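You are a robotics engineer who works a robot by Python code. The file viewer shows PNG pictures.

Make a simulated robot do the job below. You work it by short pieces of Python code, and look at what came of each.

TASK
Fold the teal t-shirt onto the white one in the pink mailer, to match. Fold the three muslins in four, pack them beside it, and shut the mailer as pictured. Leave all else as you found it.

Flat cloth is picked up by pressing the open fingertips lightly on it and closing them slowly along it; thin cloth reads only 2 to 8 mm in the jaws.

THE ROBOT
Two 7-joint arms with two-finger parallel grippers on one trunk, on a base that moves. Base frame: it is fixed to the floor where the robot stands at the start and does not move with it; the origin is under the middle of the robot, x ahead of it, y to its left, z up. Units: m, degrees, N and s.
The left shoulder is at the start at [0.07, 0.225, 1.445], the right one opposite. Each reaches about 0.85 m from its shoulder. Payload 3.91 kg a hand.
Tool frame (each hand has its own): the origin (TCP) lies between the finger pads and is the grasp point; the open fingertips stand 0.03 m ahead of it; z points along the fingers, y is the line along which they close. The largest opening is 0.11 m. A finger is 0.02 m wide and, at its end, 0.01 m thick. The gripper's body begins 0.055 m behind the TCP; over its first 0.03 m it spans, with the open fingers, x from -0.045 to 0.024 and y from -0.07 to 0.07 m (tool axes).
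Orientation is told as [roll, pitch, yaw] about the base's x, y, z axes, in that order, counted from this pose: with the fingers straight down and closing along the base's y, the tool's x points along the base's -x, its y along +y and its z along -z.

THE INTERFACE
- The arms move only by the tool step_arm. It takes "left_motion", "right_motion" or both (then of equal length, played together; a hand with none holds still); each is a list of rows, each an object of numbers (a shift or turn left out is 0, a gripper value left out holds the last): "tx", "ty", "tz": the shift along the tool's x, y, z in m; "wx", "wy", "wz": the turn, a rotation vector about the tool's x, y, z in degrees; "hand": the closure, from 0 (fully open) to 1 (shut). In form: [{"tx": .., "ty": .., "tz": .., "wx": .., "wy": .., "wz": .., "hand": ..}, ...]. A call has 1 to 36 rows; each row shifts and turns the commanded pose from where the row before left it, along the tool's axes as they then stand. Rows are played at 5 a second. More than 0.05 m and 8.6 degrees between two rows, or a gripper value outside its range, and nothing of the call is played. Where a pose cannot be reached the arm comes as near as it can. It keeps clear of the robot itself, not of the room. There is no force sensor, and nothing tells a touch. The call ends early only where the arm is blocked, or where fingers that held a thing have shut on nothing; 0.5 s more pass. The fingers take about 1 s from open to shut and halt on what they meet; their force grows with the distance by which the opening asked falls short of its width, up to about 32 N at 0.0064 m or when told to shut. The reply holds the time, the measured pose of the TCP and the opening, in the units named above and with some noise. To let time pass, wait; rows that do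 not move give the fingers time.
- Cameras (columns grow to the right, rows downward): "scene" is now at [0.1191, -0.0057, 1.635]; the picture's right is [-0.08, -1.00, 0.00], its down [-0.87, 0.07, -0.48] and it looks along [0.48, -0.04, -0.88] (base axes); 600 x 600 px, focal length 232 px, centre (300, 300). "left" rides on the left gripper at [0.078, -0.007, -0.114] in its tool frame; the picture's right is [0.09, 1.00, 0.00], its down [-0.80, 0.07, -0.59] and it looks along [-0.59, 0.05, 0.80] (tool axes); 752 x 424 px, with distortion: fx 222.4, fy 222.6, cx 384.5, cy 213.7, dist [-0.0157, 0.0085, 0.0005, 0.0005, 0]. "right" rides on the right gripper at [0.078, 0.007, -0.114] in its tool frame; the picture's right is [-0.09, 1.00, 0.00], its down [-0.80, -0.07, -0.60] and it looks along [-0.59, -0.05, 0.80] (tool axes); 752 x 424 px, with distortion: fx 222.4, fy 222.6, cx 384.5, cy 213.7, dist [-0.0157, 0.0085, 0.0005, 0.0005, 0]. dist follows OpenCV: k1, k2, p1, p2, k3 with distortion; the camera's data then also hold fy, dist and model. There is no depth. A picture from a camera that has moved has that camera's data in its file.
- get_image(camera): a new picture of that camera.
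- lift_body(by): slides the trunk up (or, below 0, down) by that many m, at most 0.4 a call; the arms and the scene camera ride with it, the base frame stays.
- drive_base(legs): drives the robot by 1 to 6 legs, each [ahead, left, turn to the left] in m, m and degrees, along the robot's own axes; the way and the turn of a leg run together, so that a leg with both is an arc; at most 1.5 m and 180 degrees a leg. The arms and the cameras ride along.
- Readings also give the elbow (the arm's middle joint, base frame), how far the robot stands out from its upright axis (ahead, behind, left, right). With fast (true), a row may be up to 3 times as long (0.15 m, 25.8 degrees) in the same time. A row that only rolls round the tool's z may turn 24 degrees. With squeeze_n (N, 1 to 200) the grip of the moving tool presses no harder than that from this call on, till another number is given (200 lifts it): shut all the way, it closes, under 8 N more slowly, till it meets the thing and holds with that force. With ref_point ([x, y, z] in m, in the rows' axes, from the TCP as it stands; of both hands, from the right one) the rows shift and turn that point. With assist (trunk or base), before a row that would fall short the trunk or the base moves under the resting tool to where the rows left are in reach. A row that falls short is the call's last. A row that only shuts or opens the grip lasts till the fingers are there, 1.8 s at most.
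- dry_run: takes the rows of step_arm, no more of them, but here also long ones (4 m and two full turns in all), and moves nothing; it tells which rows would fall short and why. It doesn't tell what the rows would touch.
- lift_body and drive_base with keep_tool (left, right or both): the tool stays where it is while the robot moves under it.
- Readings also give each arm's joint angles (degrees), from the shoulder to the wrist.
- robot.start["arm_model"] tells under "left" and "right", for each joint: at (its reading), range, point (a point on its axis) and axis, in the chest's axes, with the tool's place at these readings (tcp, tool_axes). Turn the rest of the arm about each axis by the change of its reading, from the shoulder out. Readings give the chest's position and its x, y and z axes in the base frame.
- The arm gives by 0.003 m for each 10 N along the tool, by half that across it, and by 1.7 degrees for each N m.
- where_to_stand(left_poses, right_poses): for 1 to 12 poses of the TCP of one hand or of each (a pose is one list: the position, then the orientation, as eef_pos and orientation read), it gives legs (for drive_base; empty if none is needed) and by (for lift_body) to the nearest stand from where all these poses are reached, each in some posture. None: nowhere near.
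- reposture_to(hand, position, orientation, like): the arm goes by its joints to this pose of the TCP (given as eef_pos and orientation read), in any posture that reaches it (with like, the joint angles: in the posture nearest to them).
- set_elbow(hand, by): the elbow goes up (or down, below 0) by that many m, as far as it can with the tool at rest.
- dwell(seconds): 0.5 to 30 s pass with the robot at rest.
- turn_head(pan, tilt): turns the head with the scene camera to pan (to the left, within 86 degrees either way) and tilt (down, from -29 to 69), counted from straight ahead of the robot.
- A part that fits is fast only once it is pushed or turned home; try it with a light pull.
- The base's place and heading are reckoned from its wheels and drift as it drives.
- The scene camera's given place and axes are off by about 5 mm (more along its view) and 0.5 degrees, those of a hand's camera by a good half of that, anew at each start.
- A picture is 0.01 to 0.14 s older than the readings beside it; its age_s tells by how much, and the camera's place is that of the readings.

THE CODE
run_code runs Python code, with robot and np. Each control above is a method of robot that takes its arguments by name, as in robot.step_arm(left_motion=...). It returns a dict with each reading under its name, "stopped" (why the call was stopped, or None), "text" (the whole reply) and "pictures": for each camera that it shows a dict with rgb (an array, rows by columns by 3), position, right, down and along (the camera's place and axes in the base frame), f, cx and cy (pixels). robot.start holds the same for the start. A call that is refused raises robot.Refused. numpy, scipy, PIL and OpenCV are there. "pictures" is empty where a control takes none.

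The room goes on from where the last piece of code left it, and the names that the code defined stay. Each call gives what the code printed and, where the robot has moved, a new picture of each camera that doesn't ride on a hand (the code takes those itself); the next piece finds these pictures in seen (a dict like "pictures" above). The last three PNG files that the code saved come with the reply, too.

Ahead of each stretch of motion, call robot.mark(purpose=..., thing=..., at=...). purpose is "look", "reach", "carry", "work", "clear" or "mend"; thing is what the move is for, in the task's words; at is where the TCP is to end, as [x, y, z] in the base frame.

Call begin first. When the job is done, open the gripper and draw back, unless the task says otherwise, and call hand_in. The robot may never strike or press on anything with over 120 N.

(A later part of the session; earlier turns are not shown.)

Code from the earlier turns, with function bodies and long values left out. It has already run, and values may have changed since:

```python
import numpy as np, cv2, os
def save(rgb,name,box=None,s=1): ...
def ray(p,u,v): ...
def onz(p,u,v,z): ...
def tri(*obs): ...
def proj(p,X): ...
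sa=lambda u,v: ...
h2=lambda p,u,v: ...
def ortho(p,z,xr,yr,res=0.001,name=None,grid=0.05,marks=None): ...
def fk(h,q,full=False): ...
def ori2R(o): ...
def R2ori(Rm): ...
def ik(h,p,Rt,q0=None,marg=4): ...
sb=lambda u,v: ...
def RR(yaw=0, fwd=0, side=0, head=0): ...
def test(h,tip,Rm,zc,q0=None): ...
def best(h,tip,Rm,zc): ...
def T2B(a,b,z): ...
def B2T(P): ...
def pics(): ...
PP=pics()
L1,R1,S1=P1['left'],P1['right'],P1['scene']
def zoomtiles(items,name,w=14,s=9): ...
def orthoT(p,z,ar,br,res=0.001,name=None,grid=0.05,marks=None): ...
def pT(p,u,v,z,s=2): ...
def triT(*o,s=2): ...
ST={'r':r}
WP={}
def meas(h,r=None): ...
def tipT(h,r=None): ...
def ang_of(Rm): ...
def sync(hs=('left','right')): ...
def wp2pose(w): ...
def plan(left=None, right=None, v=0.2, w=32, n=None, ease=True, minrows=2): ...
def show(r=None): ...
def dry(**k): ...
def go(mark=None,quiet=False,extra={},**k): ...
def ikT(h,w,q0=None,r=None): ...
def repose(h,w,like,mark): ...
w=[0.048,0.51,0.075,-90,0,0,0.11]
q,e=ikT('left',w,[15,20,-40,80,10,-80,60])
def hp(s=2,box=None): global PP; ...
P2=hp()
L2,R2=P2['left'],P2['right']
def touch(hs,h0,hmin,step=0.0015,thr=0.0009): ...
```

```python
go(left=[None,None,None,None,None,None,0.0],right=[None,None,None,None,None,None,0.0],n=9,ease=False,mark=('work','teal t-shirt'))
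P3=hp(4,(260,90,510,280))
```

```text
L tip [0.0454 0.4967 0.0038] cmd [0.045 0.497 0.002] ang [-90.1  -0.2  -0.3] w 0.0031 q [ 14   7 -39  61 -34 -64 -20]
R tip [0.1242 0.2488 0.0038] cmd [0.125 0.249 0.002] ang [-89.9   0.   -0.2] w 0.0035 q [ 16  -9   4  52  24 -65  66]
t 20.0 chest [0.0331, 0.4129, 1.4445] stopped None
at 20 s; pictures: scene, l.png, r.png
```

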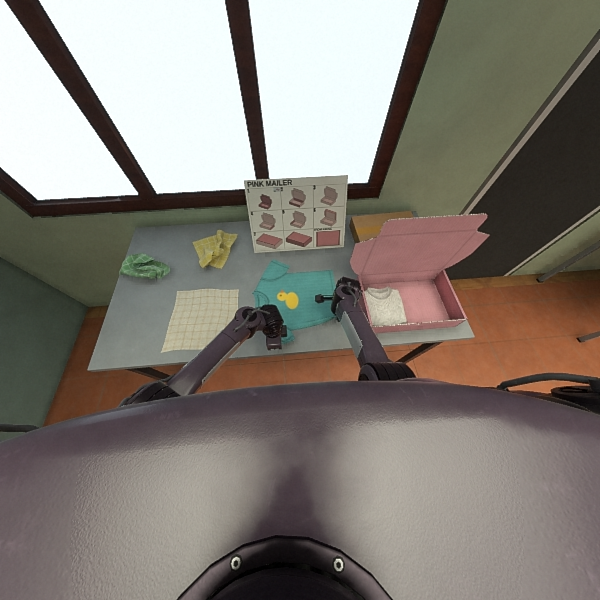

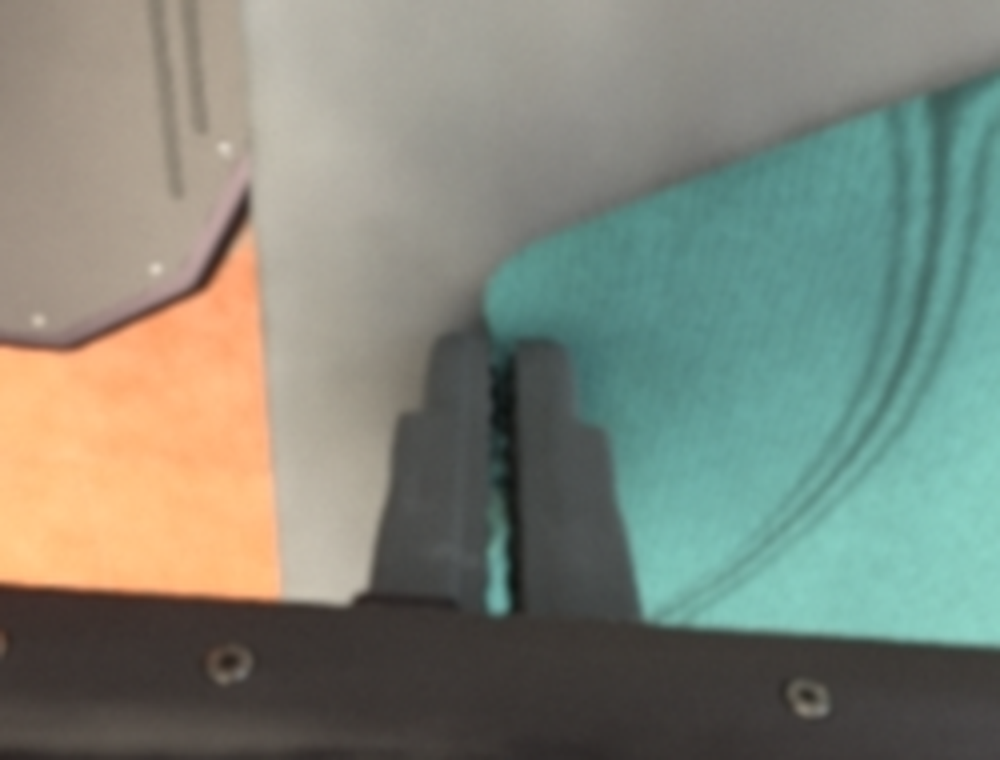

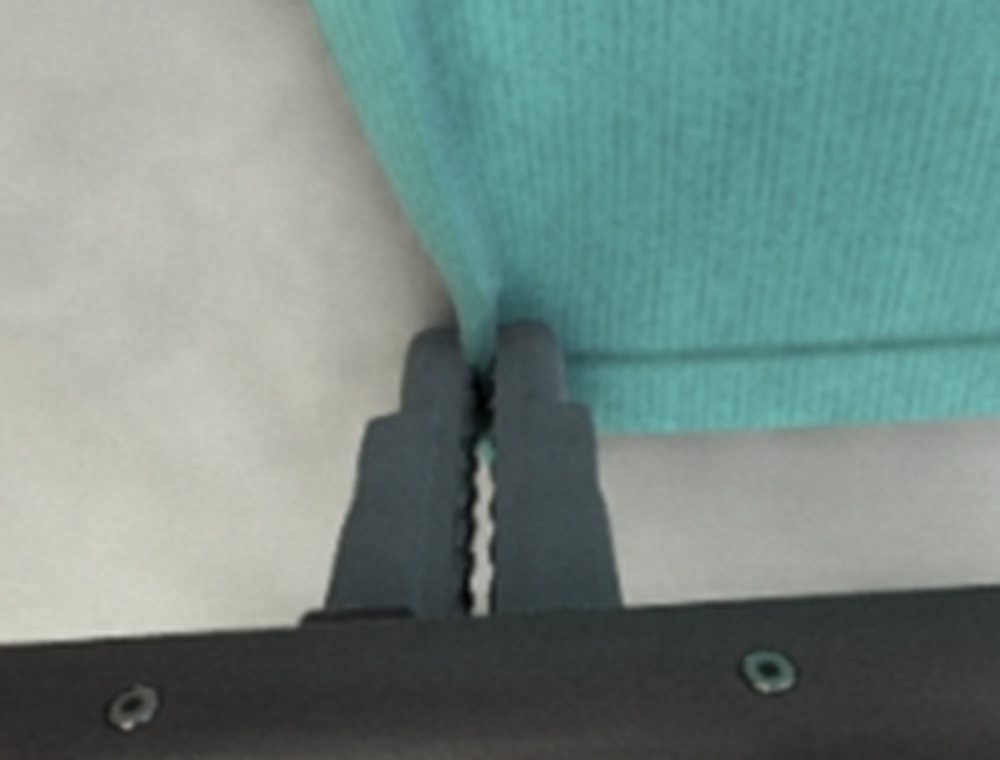

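```python
ZT=0.7825
for h in WP: WP[h][2]-=0.0035
Lw=[[0.069,0.499,0.098,-90,5],[0.076,0.512,0.246,-90,22],[0.07,0.525,0.40,-90,38]]
Rw=[[0.12,0.252,0.037,-90,3],[0.09,0.265,0.167,-90,20],[0.07,0.278,0.32,-90,35]]
d=dry(left=Lw,right=Rw,v=0.16)
if 'every row' in d['text']:
    go(left=Lw,right=Rw,v=0.16,mark=('work','teal t-shirt'))
    P4=hp(); save(PP['scene']['rgb'],'a.png',(170,170,430,400),5)
```

```text
rows 14 every row is in reach
L tip [0.0708 0.5273 0.3997] cmd [0.07  0.525 0.4  ] ang [-89.8  37.5  -0.2] w 0.0031 q [   1   12  -26  137  -37 -102  -26]
R tip [0.0692 0.2777 0.3208] cmd [0.07  0.278 0.32 ] ang [-90.   35.   -0.1] w 0.0035 q [ -7  27 -38 134  60 -81  74]
t 23.5 chest [0.0322, 0.4131, 1.4449] stopped None
at 23 s; pictures: scene, l.png, r.png, a.png
```

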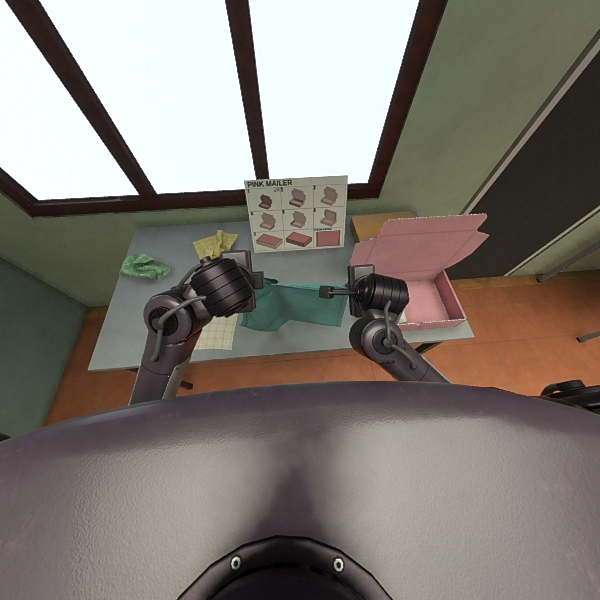

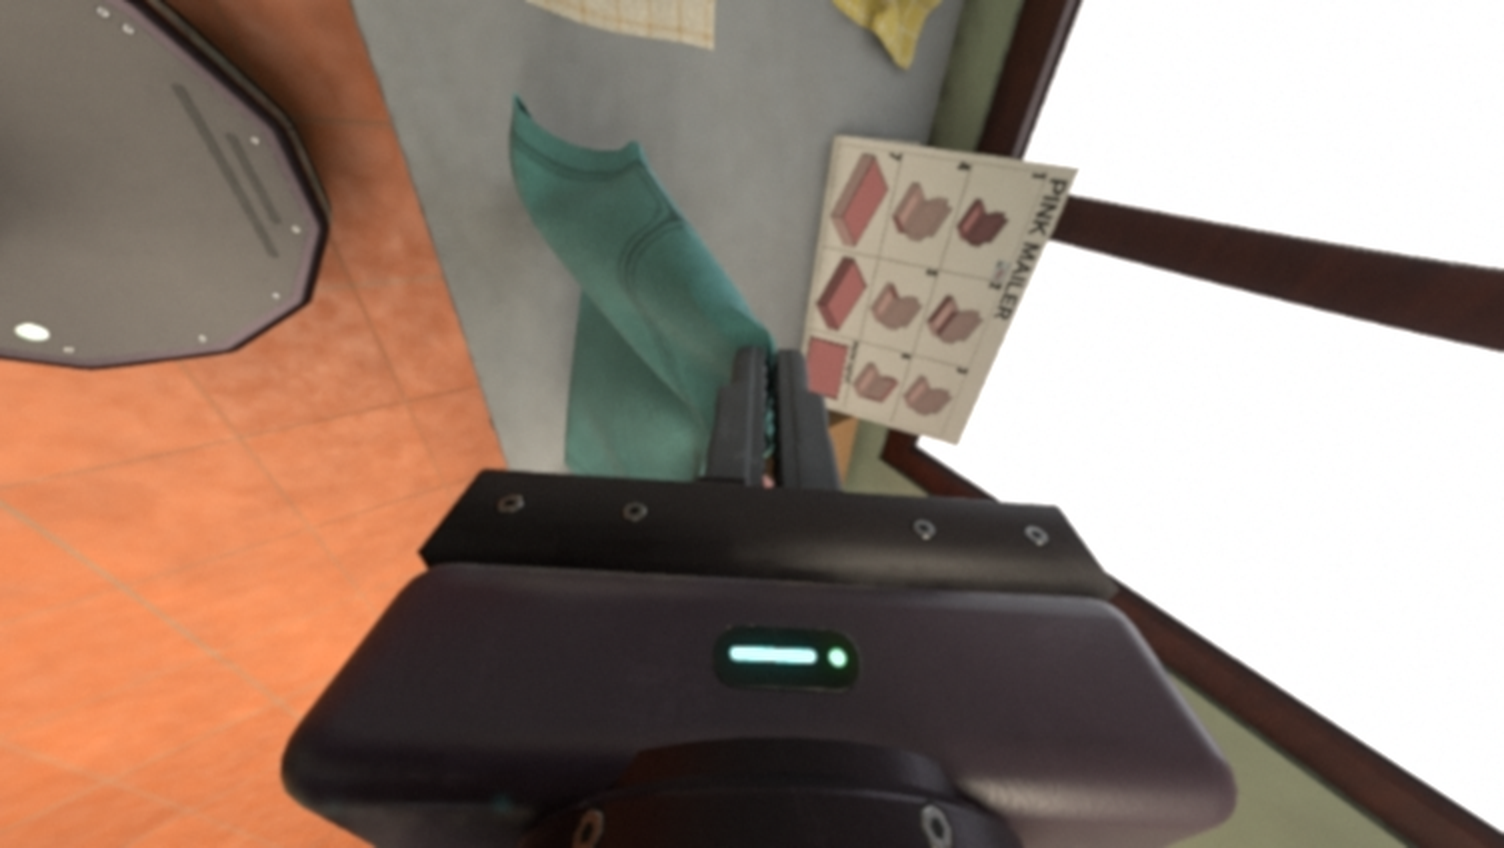

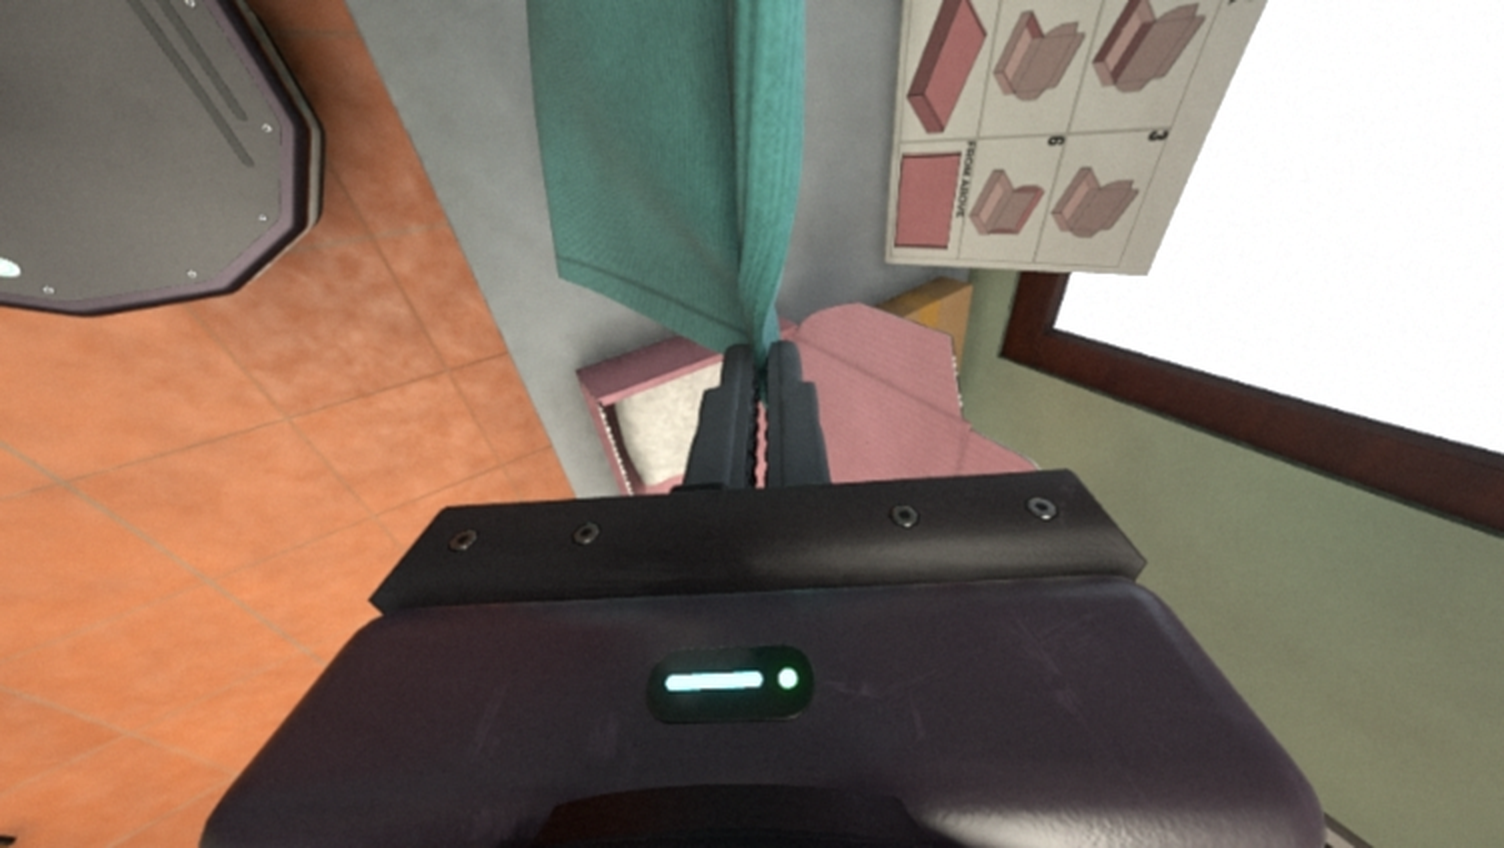

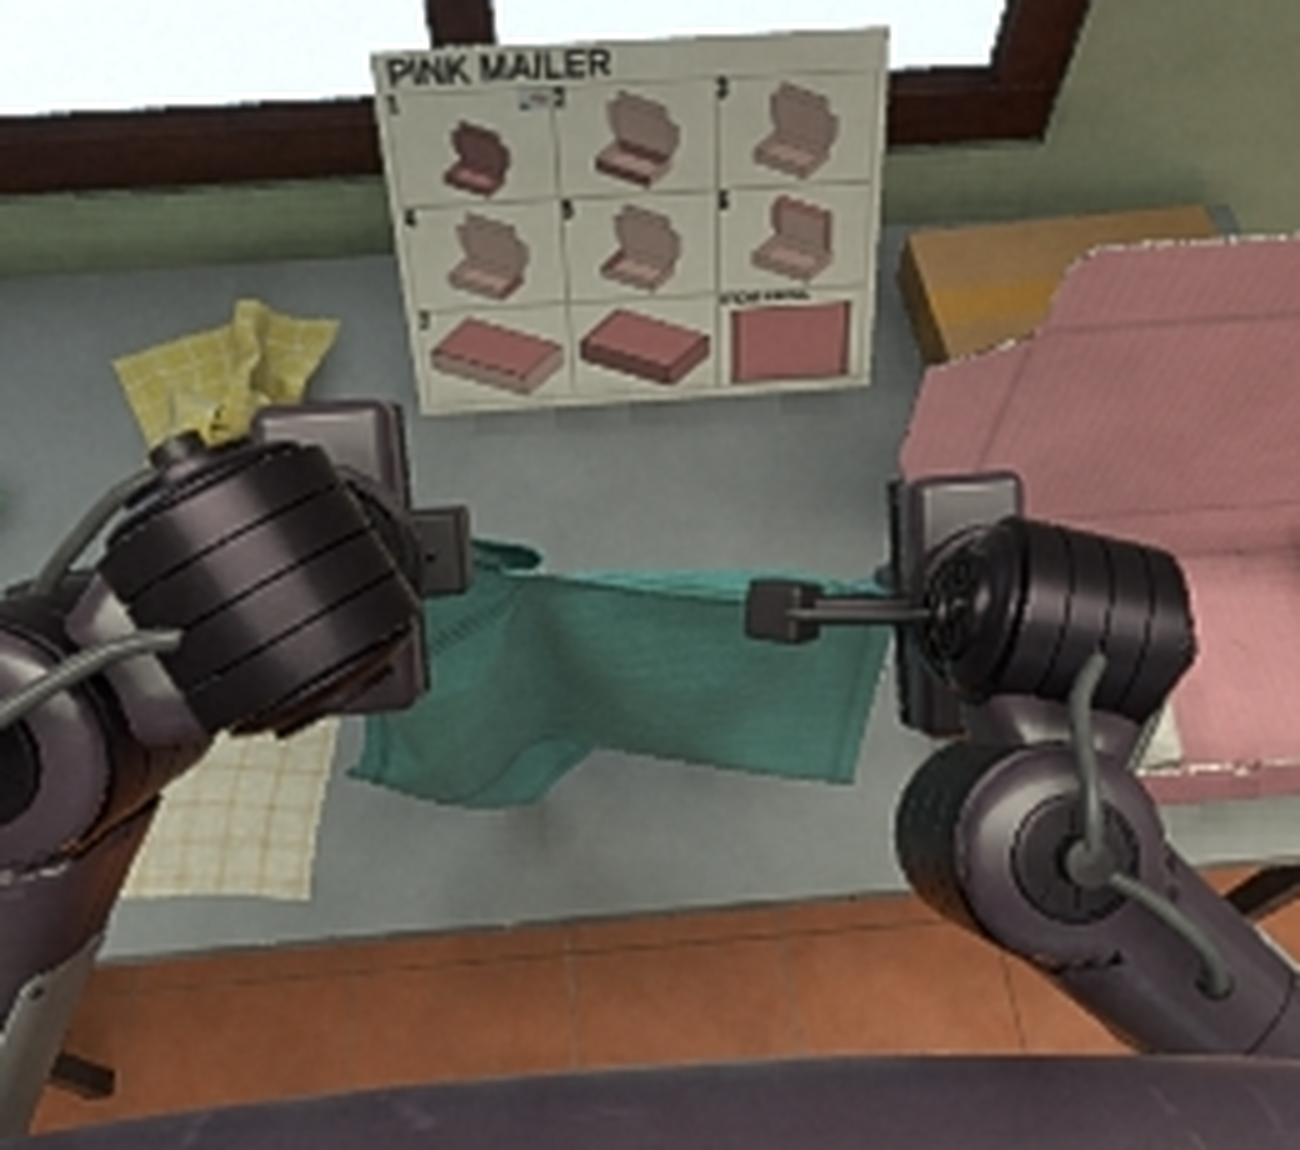

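```python
def sc(p,u,v,box,s): return (p,box[0]+(u+.5)/s-.5,box[1]+(v+.5)/s-.5)
def tT(*o):
    X,e=tri(*o); t=B2T(X); t[2]-=ZT; return t.round(4),e
def oT(o,h=0.0):
    t=B2T(onz(*o,ZT+h)); t[2]-=ZT; return t.round(4)
S4=P4['scene']; bx=(170,170)
print('collar',tT(h2(P4['left'],517,95),sc(S4,347,773,bx,5)))
print('hem',tT(h2(P4['left'],565,466),h2(P4['right'],559,277),sc(S4,853,783,bx,5)))
for uv in ((535,800),(465,806),(595,745),(560,770)):
    print(uv,[oT(sc(S4,*uv,bx,5),h) for h in (0,0.03,0.07)])
save(S4['rgb'],'a.png',(230,275,330,345),14)
save(P4['left']['rgb'],'b.png',(235,30,415,250),6)
```

```text
collar (array([0.0452, 0.5967, 0.2133]), [0.0008, 0.0008])
hem (array([0.0423, 0.2773, 0.1208]), [0.0011, 0.0028, 0.0022])
(535, 800) [array([0.1025, 0.5011, 0.    ]), array([0.0903, 0.4991, 0.03  ]), array([0.0742, 0.4964, 0.07  ])]
(465, 806) [array([0.1029, 0.5558, 0.    ]), array([0.0908, 0.5518, 0.03  ]), array([0.0746, 0.5466, 0.07  ])]
(595, 745) [array([0.1448, 0.4507, 0.    ]), array([0.1312, 0.4505, 0.03  ]), array([0.113 , 0.4501, 0.07  ])]
(560, 770) [array([0.1259, 0.48  , 0.    ]), array([0.1129, 0.4787, 0.03  ]), array([0.0957, 0.477 , 0.07  ])]
at 23 s; pictures: a.png, b.png
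```

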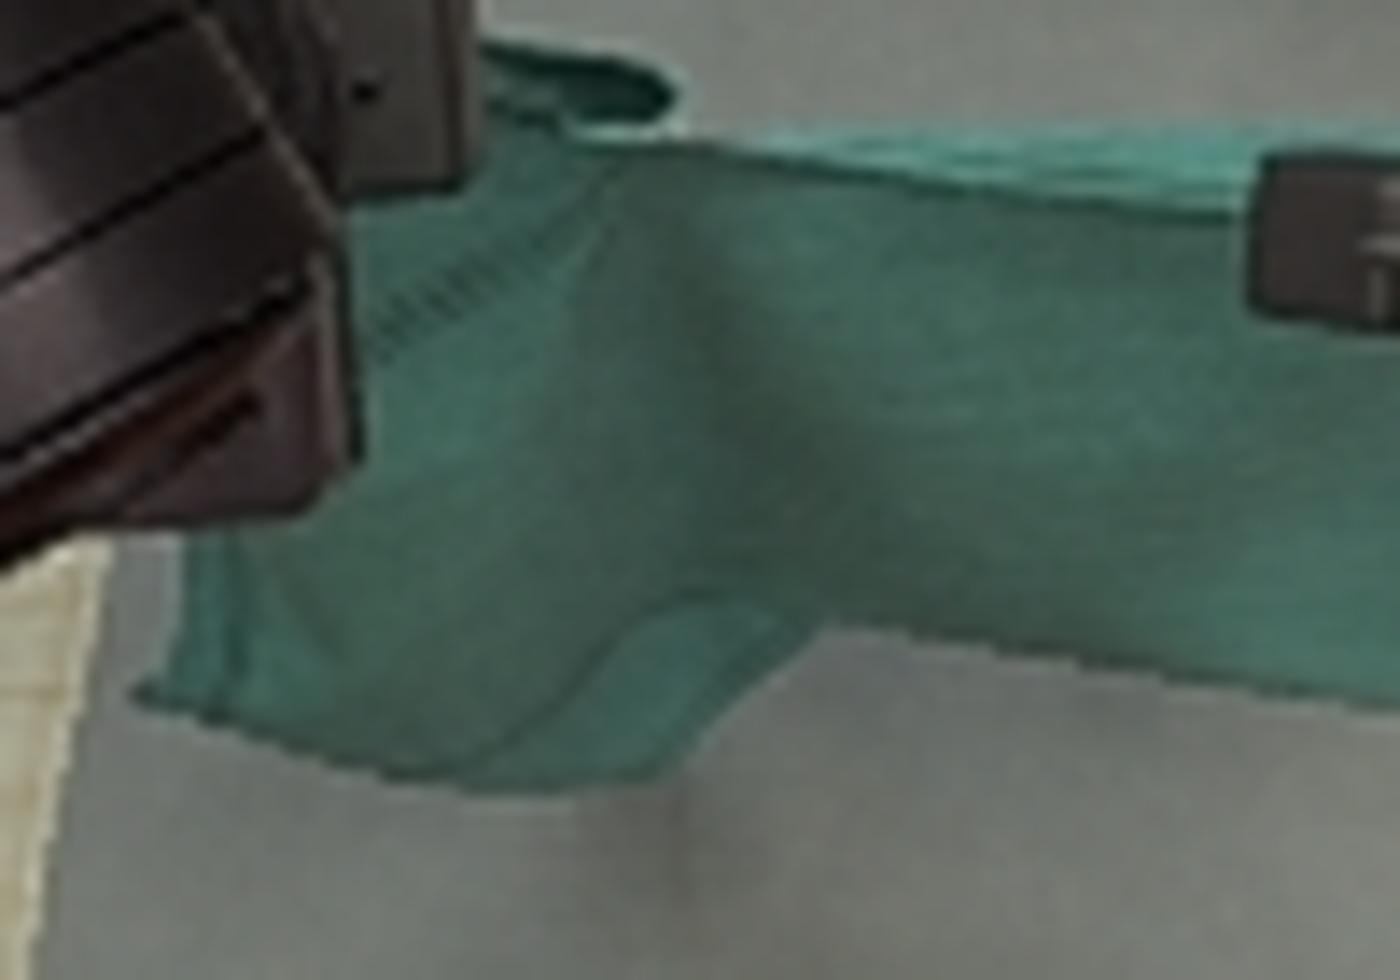

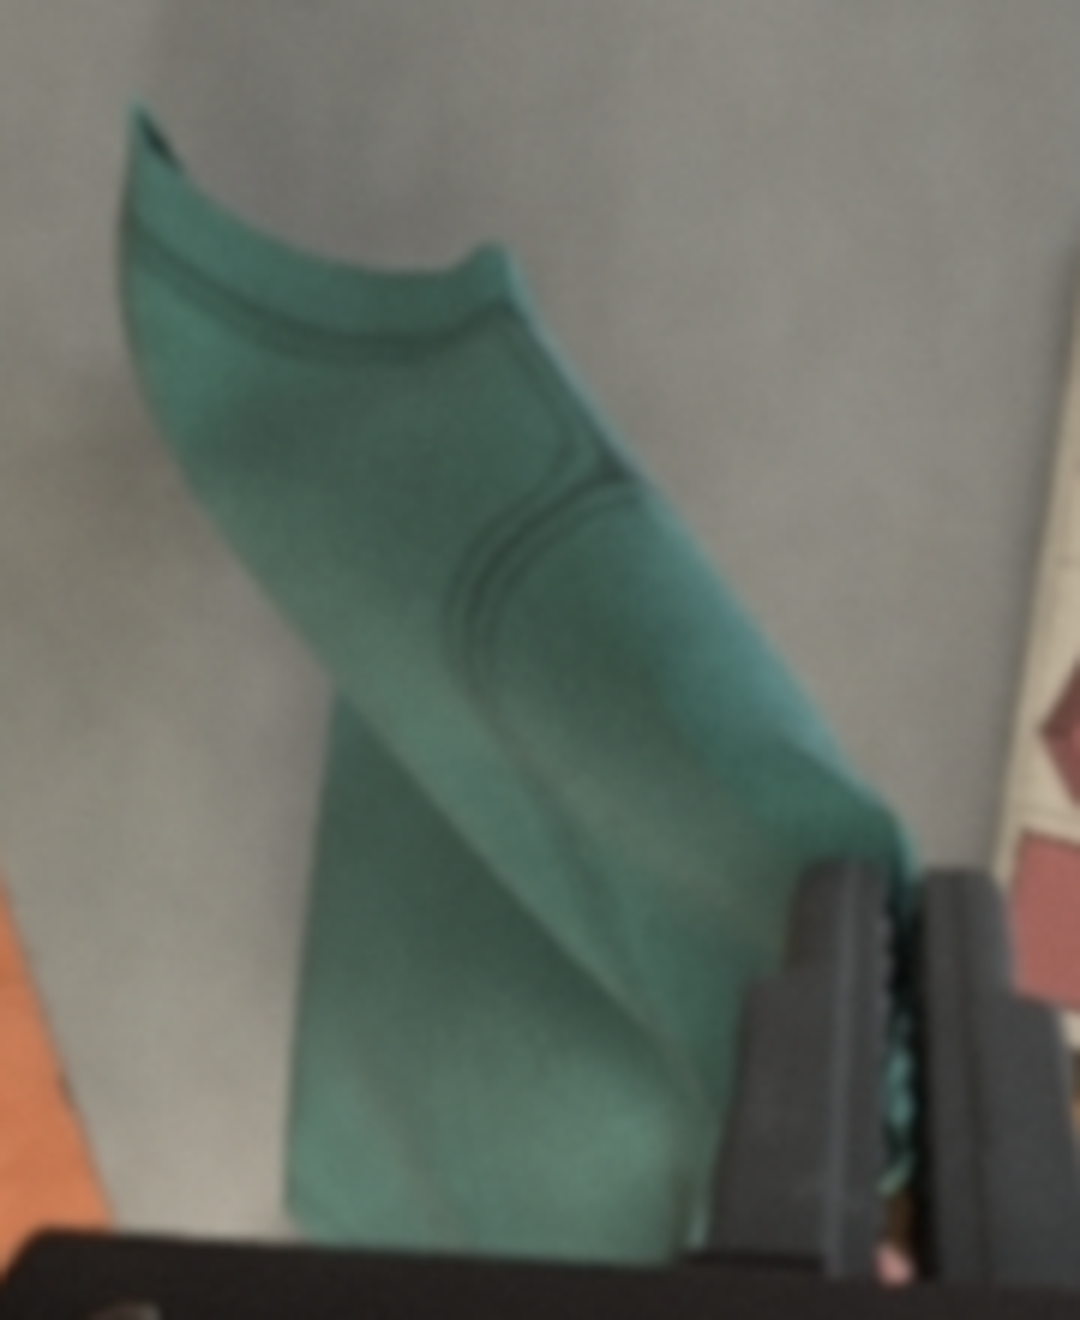

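```python
print('flap corner',tT(sb(68,408),h2(P4['right'],952,334),sc(S4,925,370,bx,5)))
print('flap knee',tT(sb(135,550),h2(P4['right'],857,303),sc(S4,900,462,bx,5)))
print('lid TL',tT(sb(215,332),h2(P4['right'],968,428),sc(S4,1043,333,bx,5)))
print('hinge L',tT(sb(303,648),h2(P4['right'],797,328)))
save(S1['rgb'],'a.png',(340,200,500,340),8)
for w in ([0.36,0.30,0.04,-90,40,-10,0],[0.39,0.30,0.02,-90,45,-10,0]):
  for dz in (0,-0.06,-0.12):
    rr=dict(ST['r']); rr['chest position']=np.array(rr['chest position'])+[0,0,dz]
    print(w,dz,ikT('right',w,None,rr)[1].round(1))
```

```text
flap corner (array([0.271 , 0.2088, 0.2679]), [0.0054, 0.0072, 0.002])
flap knee (array([0.2669, 0.2088, 0.1762]), [0.0077, 0.0091, 0.0019])
lid TL (array([0.2682, 0.1399, 0.2985]), [0.0071, 0.008, 0.0009])
hinge L (array([0.2683, 0.1533, 0.0835]), [0.0082, 0.0082])
[0.36, 0.3, 0.04, -90, 40, -10, 0] 0 34.7
[0.36, 0.3, 0.04, -90, 40, -10, 0] -0.06 0.0
[0.36, 0.3, 0.04, -90, 40, -10, 0] -0.12 0.0
[0.39, 0.3, 0.02, -90, 45, -10, 0] 0 67.6
[0.39, 0.3, 0.02, -90, 45, -10, 0] -0.06 29.8
[0.39, 0.3, 0.02, -90, 45, -10, 0] -0.12 0.0
at 23 s; pictures: a.png
```

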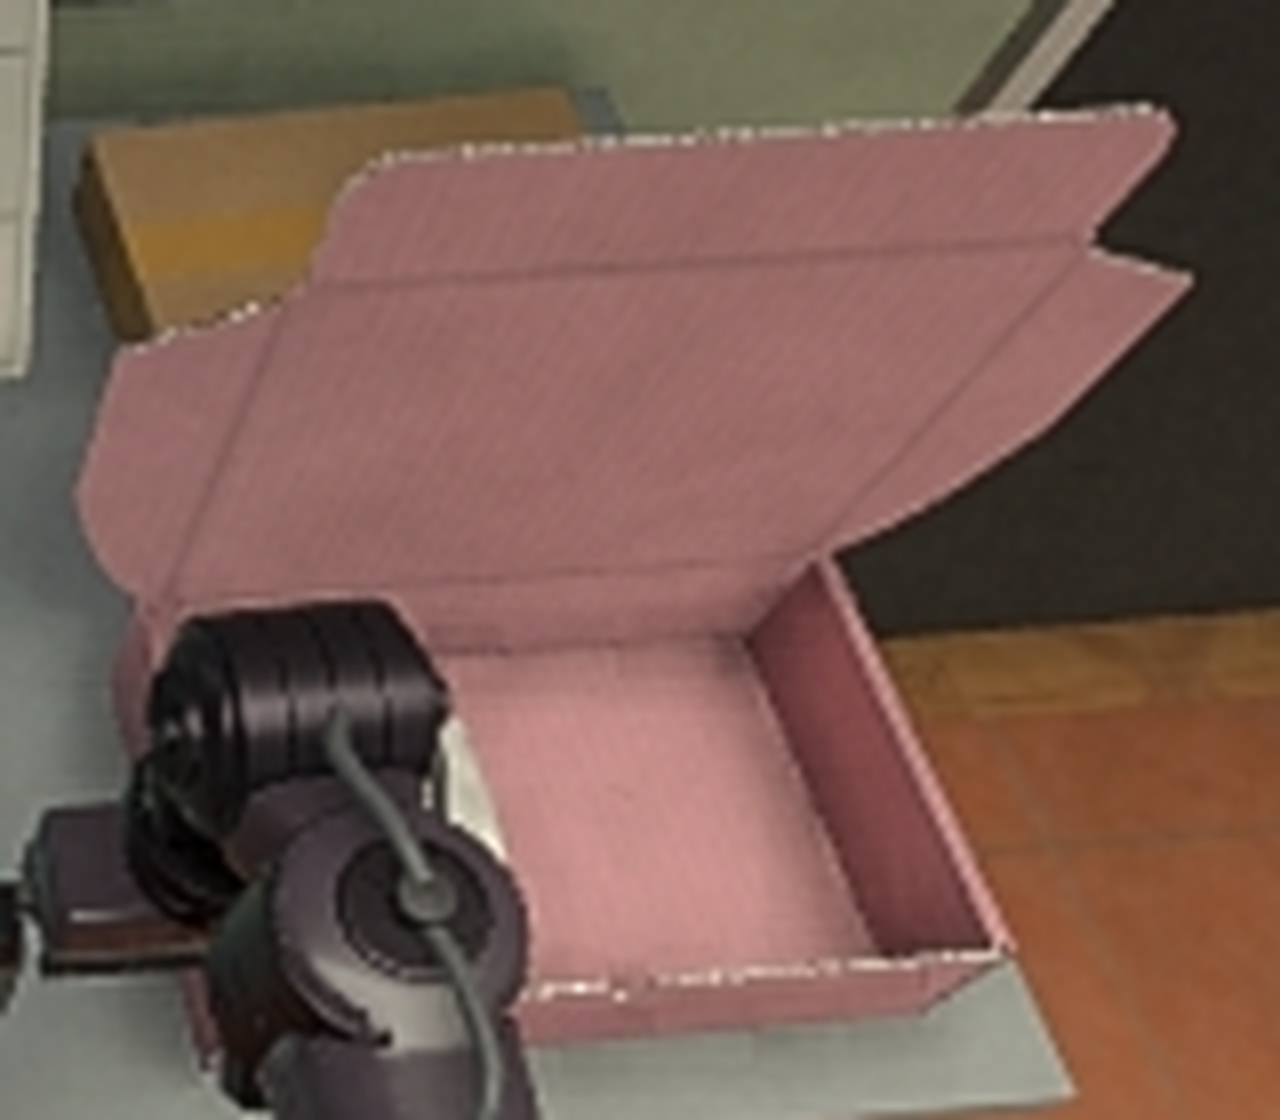

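```python
Lw=[[0.035,0.533,0.372,-90,38],[0.095,0.538,0.343,-90,34],[0.17,0.54,0.305,-90,32],[0.235,0.54,0.27,-90,32]]
Rw=[[0.035,0.286,0.292,-90,35],[0.095,0.291,0.263,-90,32],[0.17,0.293,0.225,-90,32,-3],[0.235,0.293,0.19,-90,32,-6]]
d=dry(left=Lw,right=Rw,v=0.12)
if 'every row' in d['text']:
    go(left=Lw,right=Rw,v=0.12,mark=('work','teal t-shirt'))
    P5=hp(); save(PP['scene']['rgb'],'a.png',(190,220,400,370),7)
```

```text
rows 13 every row is in reach
L tip [0.2357 0.5421 0.2693] cmd [0.235 0.54  0.27 ] ang [-89.9  32.   -0.1] w 0.0031 q [ 18  13 -28  96 -21 -77 -39]
R tip [0.2336 0.2925 0.1907] cmd [0.235 0.293 0.19 ] ang [-90.2  32.   -5.8] w 0.0031 q [  9  -4 -18  85  34 -61  75]
t 28.0 chest [0.0338, 0.4132, 1.4451] stopped None
at 28 s; pictures: scene, l.png, r.png, a.png
```

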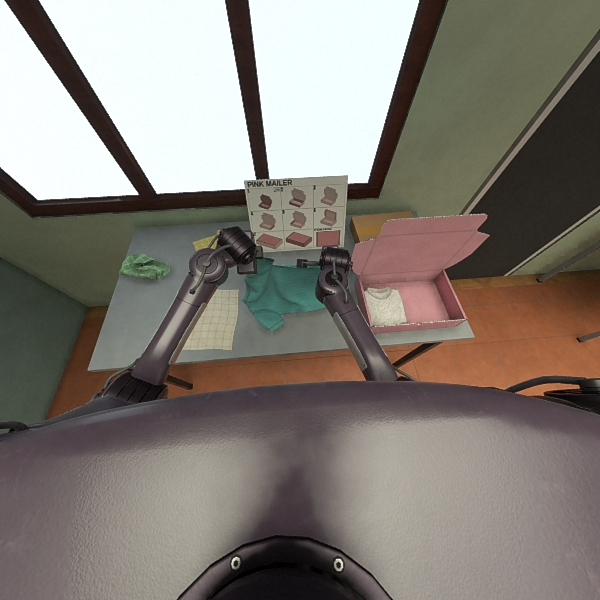

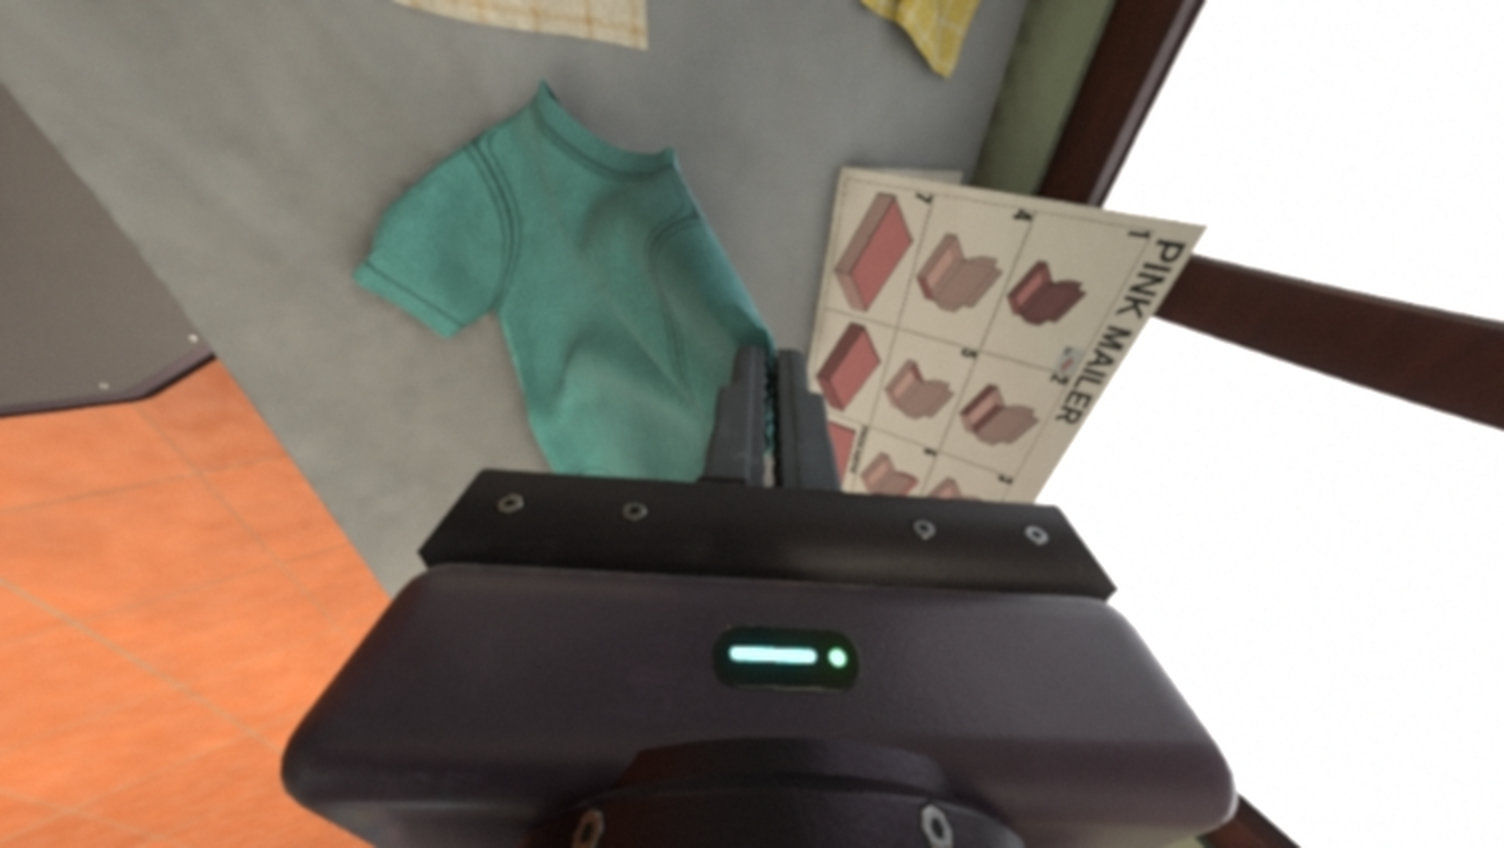

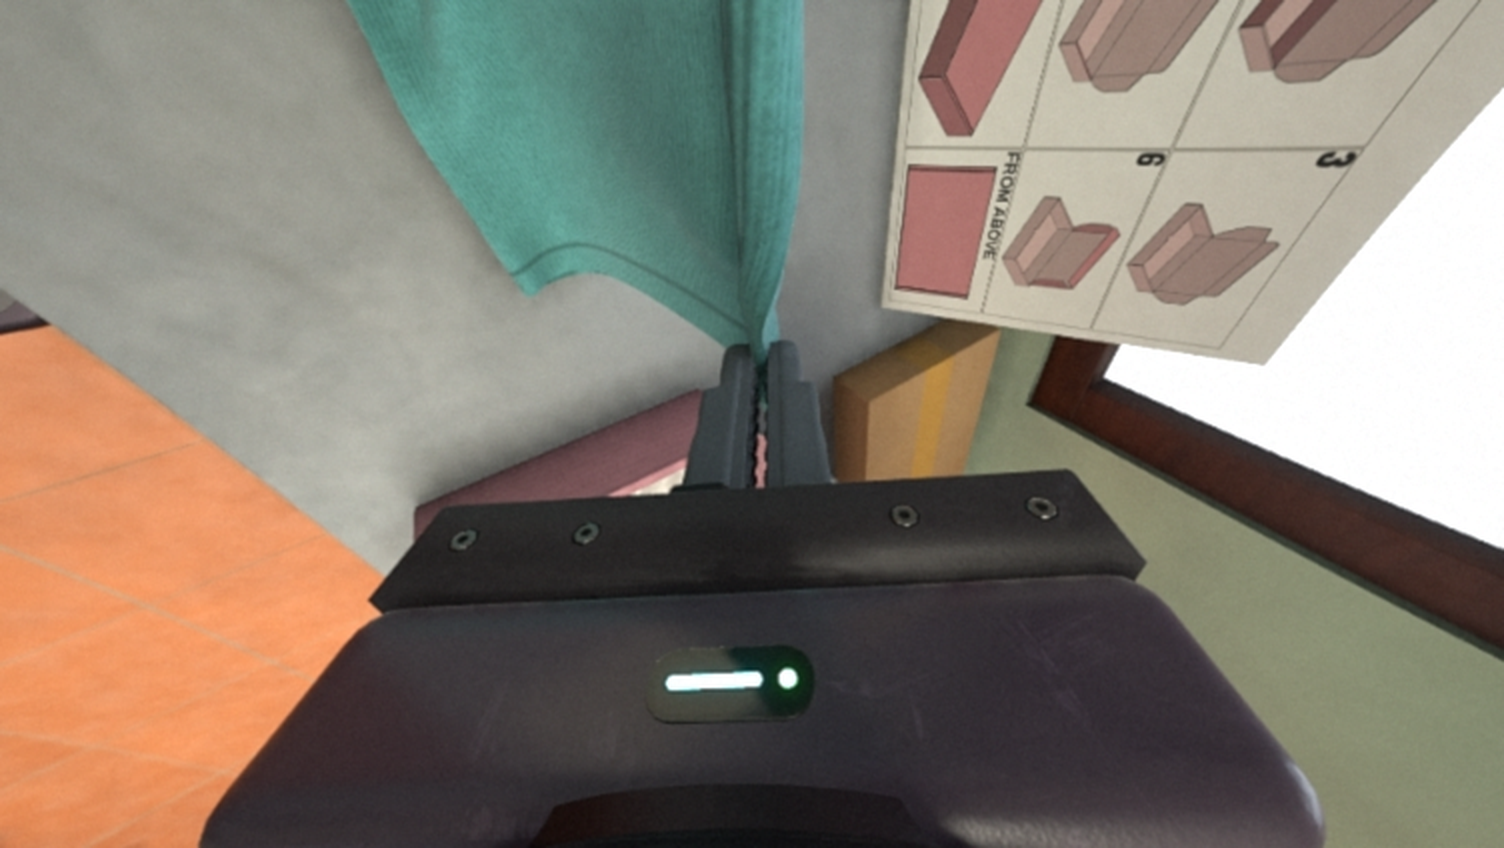

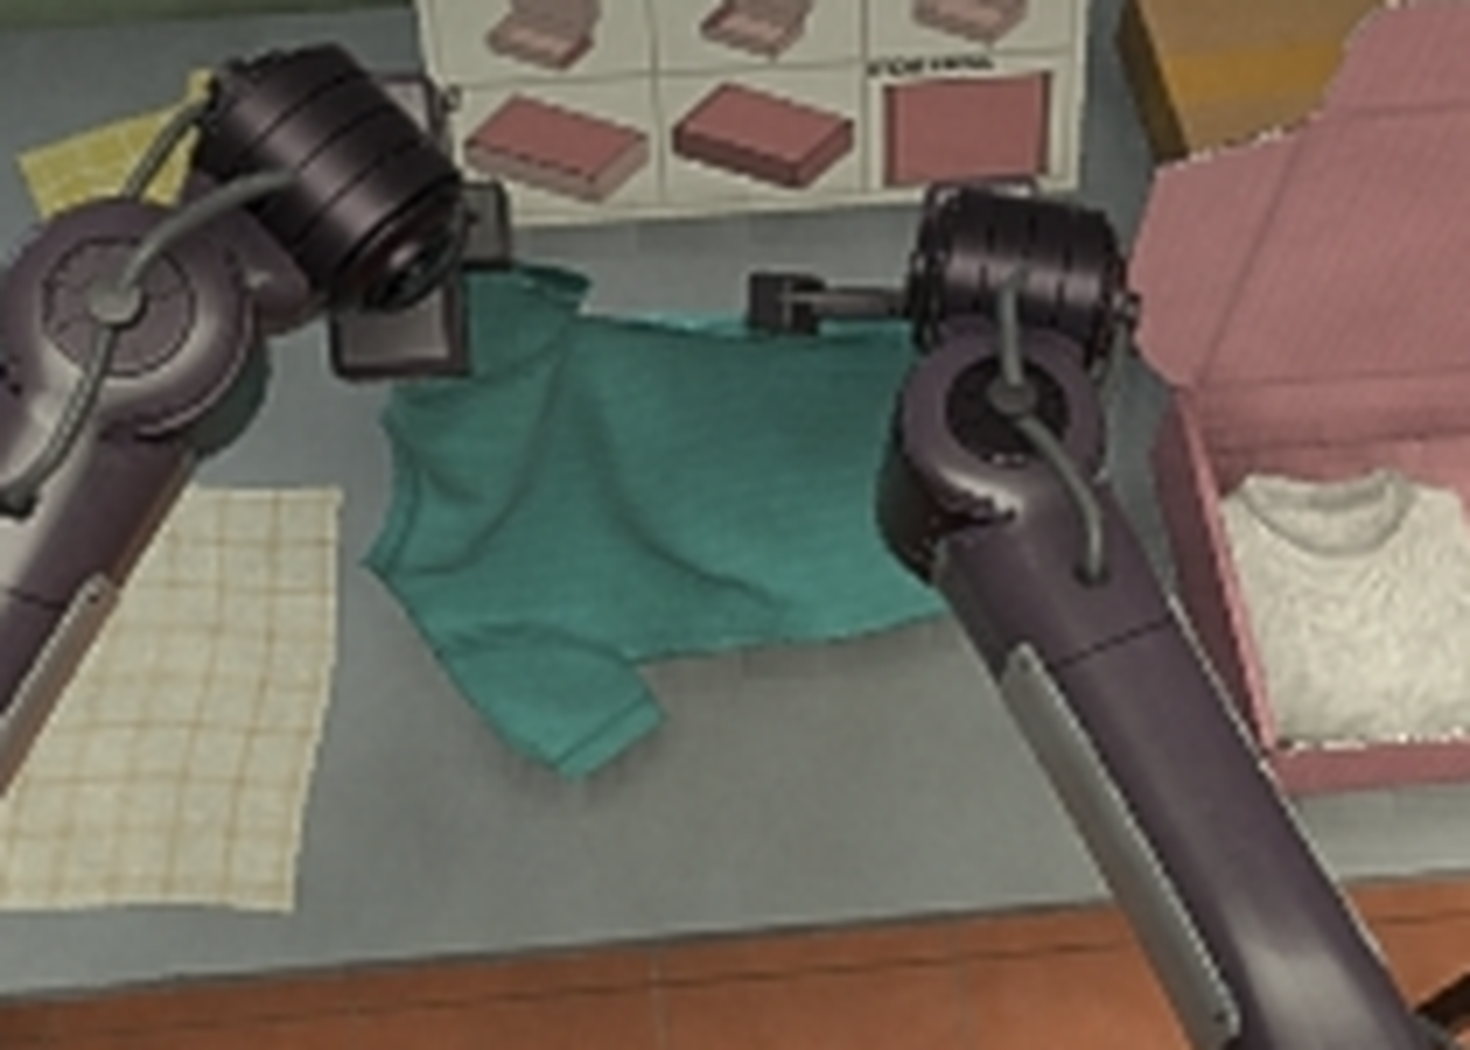

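```python
S5=P5['scene']; bx=(190,220)
print('cuff top',tT(h2(P5['left'],355,280),sc(S5,577,780,bx,7)), oT(h2(P5['left'],355,280),0.003))
print('cuff bot',tT(h2(P5['left'],450,338),sc(S5,665,716,bx,7)), oT(h2(P5['left'],450,338),0.003))
print('armpit',tT(h2(P5['left'],497,313),sc(S5,635,661,bx,7)), oT(h2(P5['left'],497,313),0.003))
print('collar',tT(h2(P5['left'],543,80),sc(S5,360,565,bx,7)))
print('collar2',tT(h2(P5['left'],673,148),sc(S5,378,423,bx,7)))
print('hem',oT(h2(P5['right'],530,296),0.003),oT(h2(P5['right'],348,0),0.003))
print('muslin',tT(h2(P5['left'],648,49),sc(S5,343,490,bx,7)))
print('board',oT(h2(P5['right'],882,305),0.01),oT(h2(P5['left'],838,168),0.01))
save(np.rot90(P5['right']['rgb'][:190,430:700]),'a.png',s=5)
```

```text
cuff top (array([0.0881, 0.514 , 0.0321]), [0.0029, 0.0029]) [0.0844 0.5026 0.003 ]
cuff bot (array([0.1237, 0.4655, 0.0244]), [0.0021, 0.0021]) [0.1234 0.4545 0.003 ]
armpit (array([0.1573, 0.4804, 0.0273]), [0.0016, 0.0016]) [0.1587 0.4695 0.003 ]
collar (array([0.2057, 0.6216, 0.0784]), [0.0032, 0.0032])
collar2 (array([0.247 , 0.5991, 0.1509]), [0.0016, 0.0016])
hem [0.1721 0.2739 0.003 ] [0.1587 0.4083 0.003 ]
muslin (array([0.2751, 0.6412, 0.0456]), [0.0022, 0.0022])
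board [0.47   0.1662 0.01  ] [0.4715 0.5743 0.01  ]
at 28 s; pictures: a.png
```

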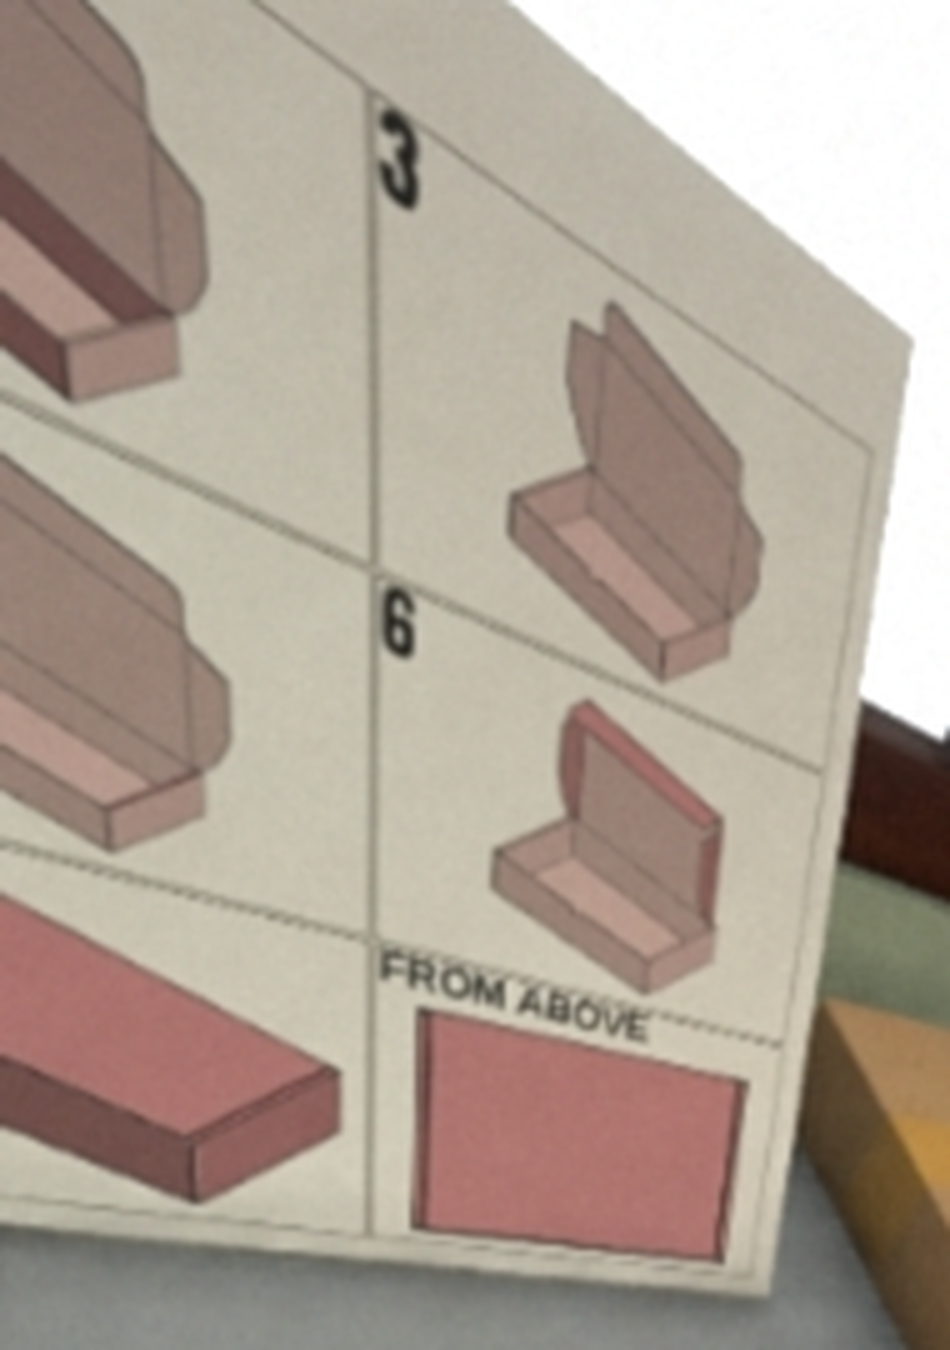

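```python
robot.mark(purpose='work',thing='teal t-shirt',at=[float(x) for x in wp2pose([0.385,0.293,0.03,-90,45,-8])[0]])
r=robot.lift_body(by=-0.12,keep_tool='both'); ST['r']=r; show()
Lw=[[0.33,0.54,0.19,-90,38],[0.40,0.54,0.11,-90,42]]
Rw=[[0.32,0.293,0.11,-90,40,-8],[0.385,0.293,0.032,-90,45,-8]]
d=dry(left=Lw,right=Rw,v=0.12)
if 'every row' in d['text']:
    go(left=Lw,right=Rw,v=0.12,mark=('work','teal t-shirt'))
    P6=hp(); save(PP['scene']['rgb'],'a.png',(190,190,400,340),7)
```

```text
L tip [0.2356 0.5412 0.2702] cmd [0.235 0.54  0.27 ] ang [-89.9  31.7  -0.1] w 0.0031 q [ 22   1 -16 105 -25 -96 -49]
R tip [0.2341 0.2923 0.1912] cmd [0.235 0.293 0.19 ] ang [-90.2  32.   -5.8] w 0.0031 q [ 18   8 -31  98  47 -83  74]
t 30.4 chest [0.0338, 0.413, 1.3273] stopped None
rows 11 every row is in reach
L tip [0.4002 0.5417 0.1082] cmd [0.4  0.54 0.11] ang [-89.8  41.7  -0.1] w 0.0031 q [ 43   6 -39  50  -7 -47 -45]
R tip [0.3846 0.2926 0.0322] cmd [0.385 0.293 0.032] ang [-89.9  45.   -8.1] w 0.0031 q [ 36  -9 -12  35  20 -28  90]
t 33.2 chest [0.0348, 0.4133, 1.3254] stopped None
at 33 s; pictures: scene, l.png, r.png, a.png
```

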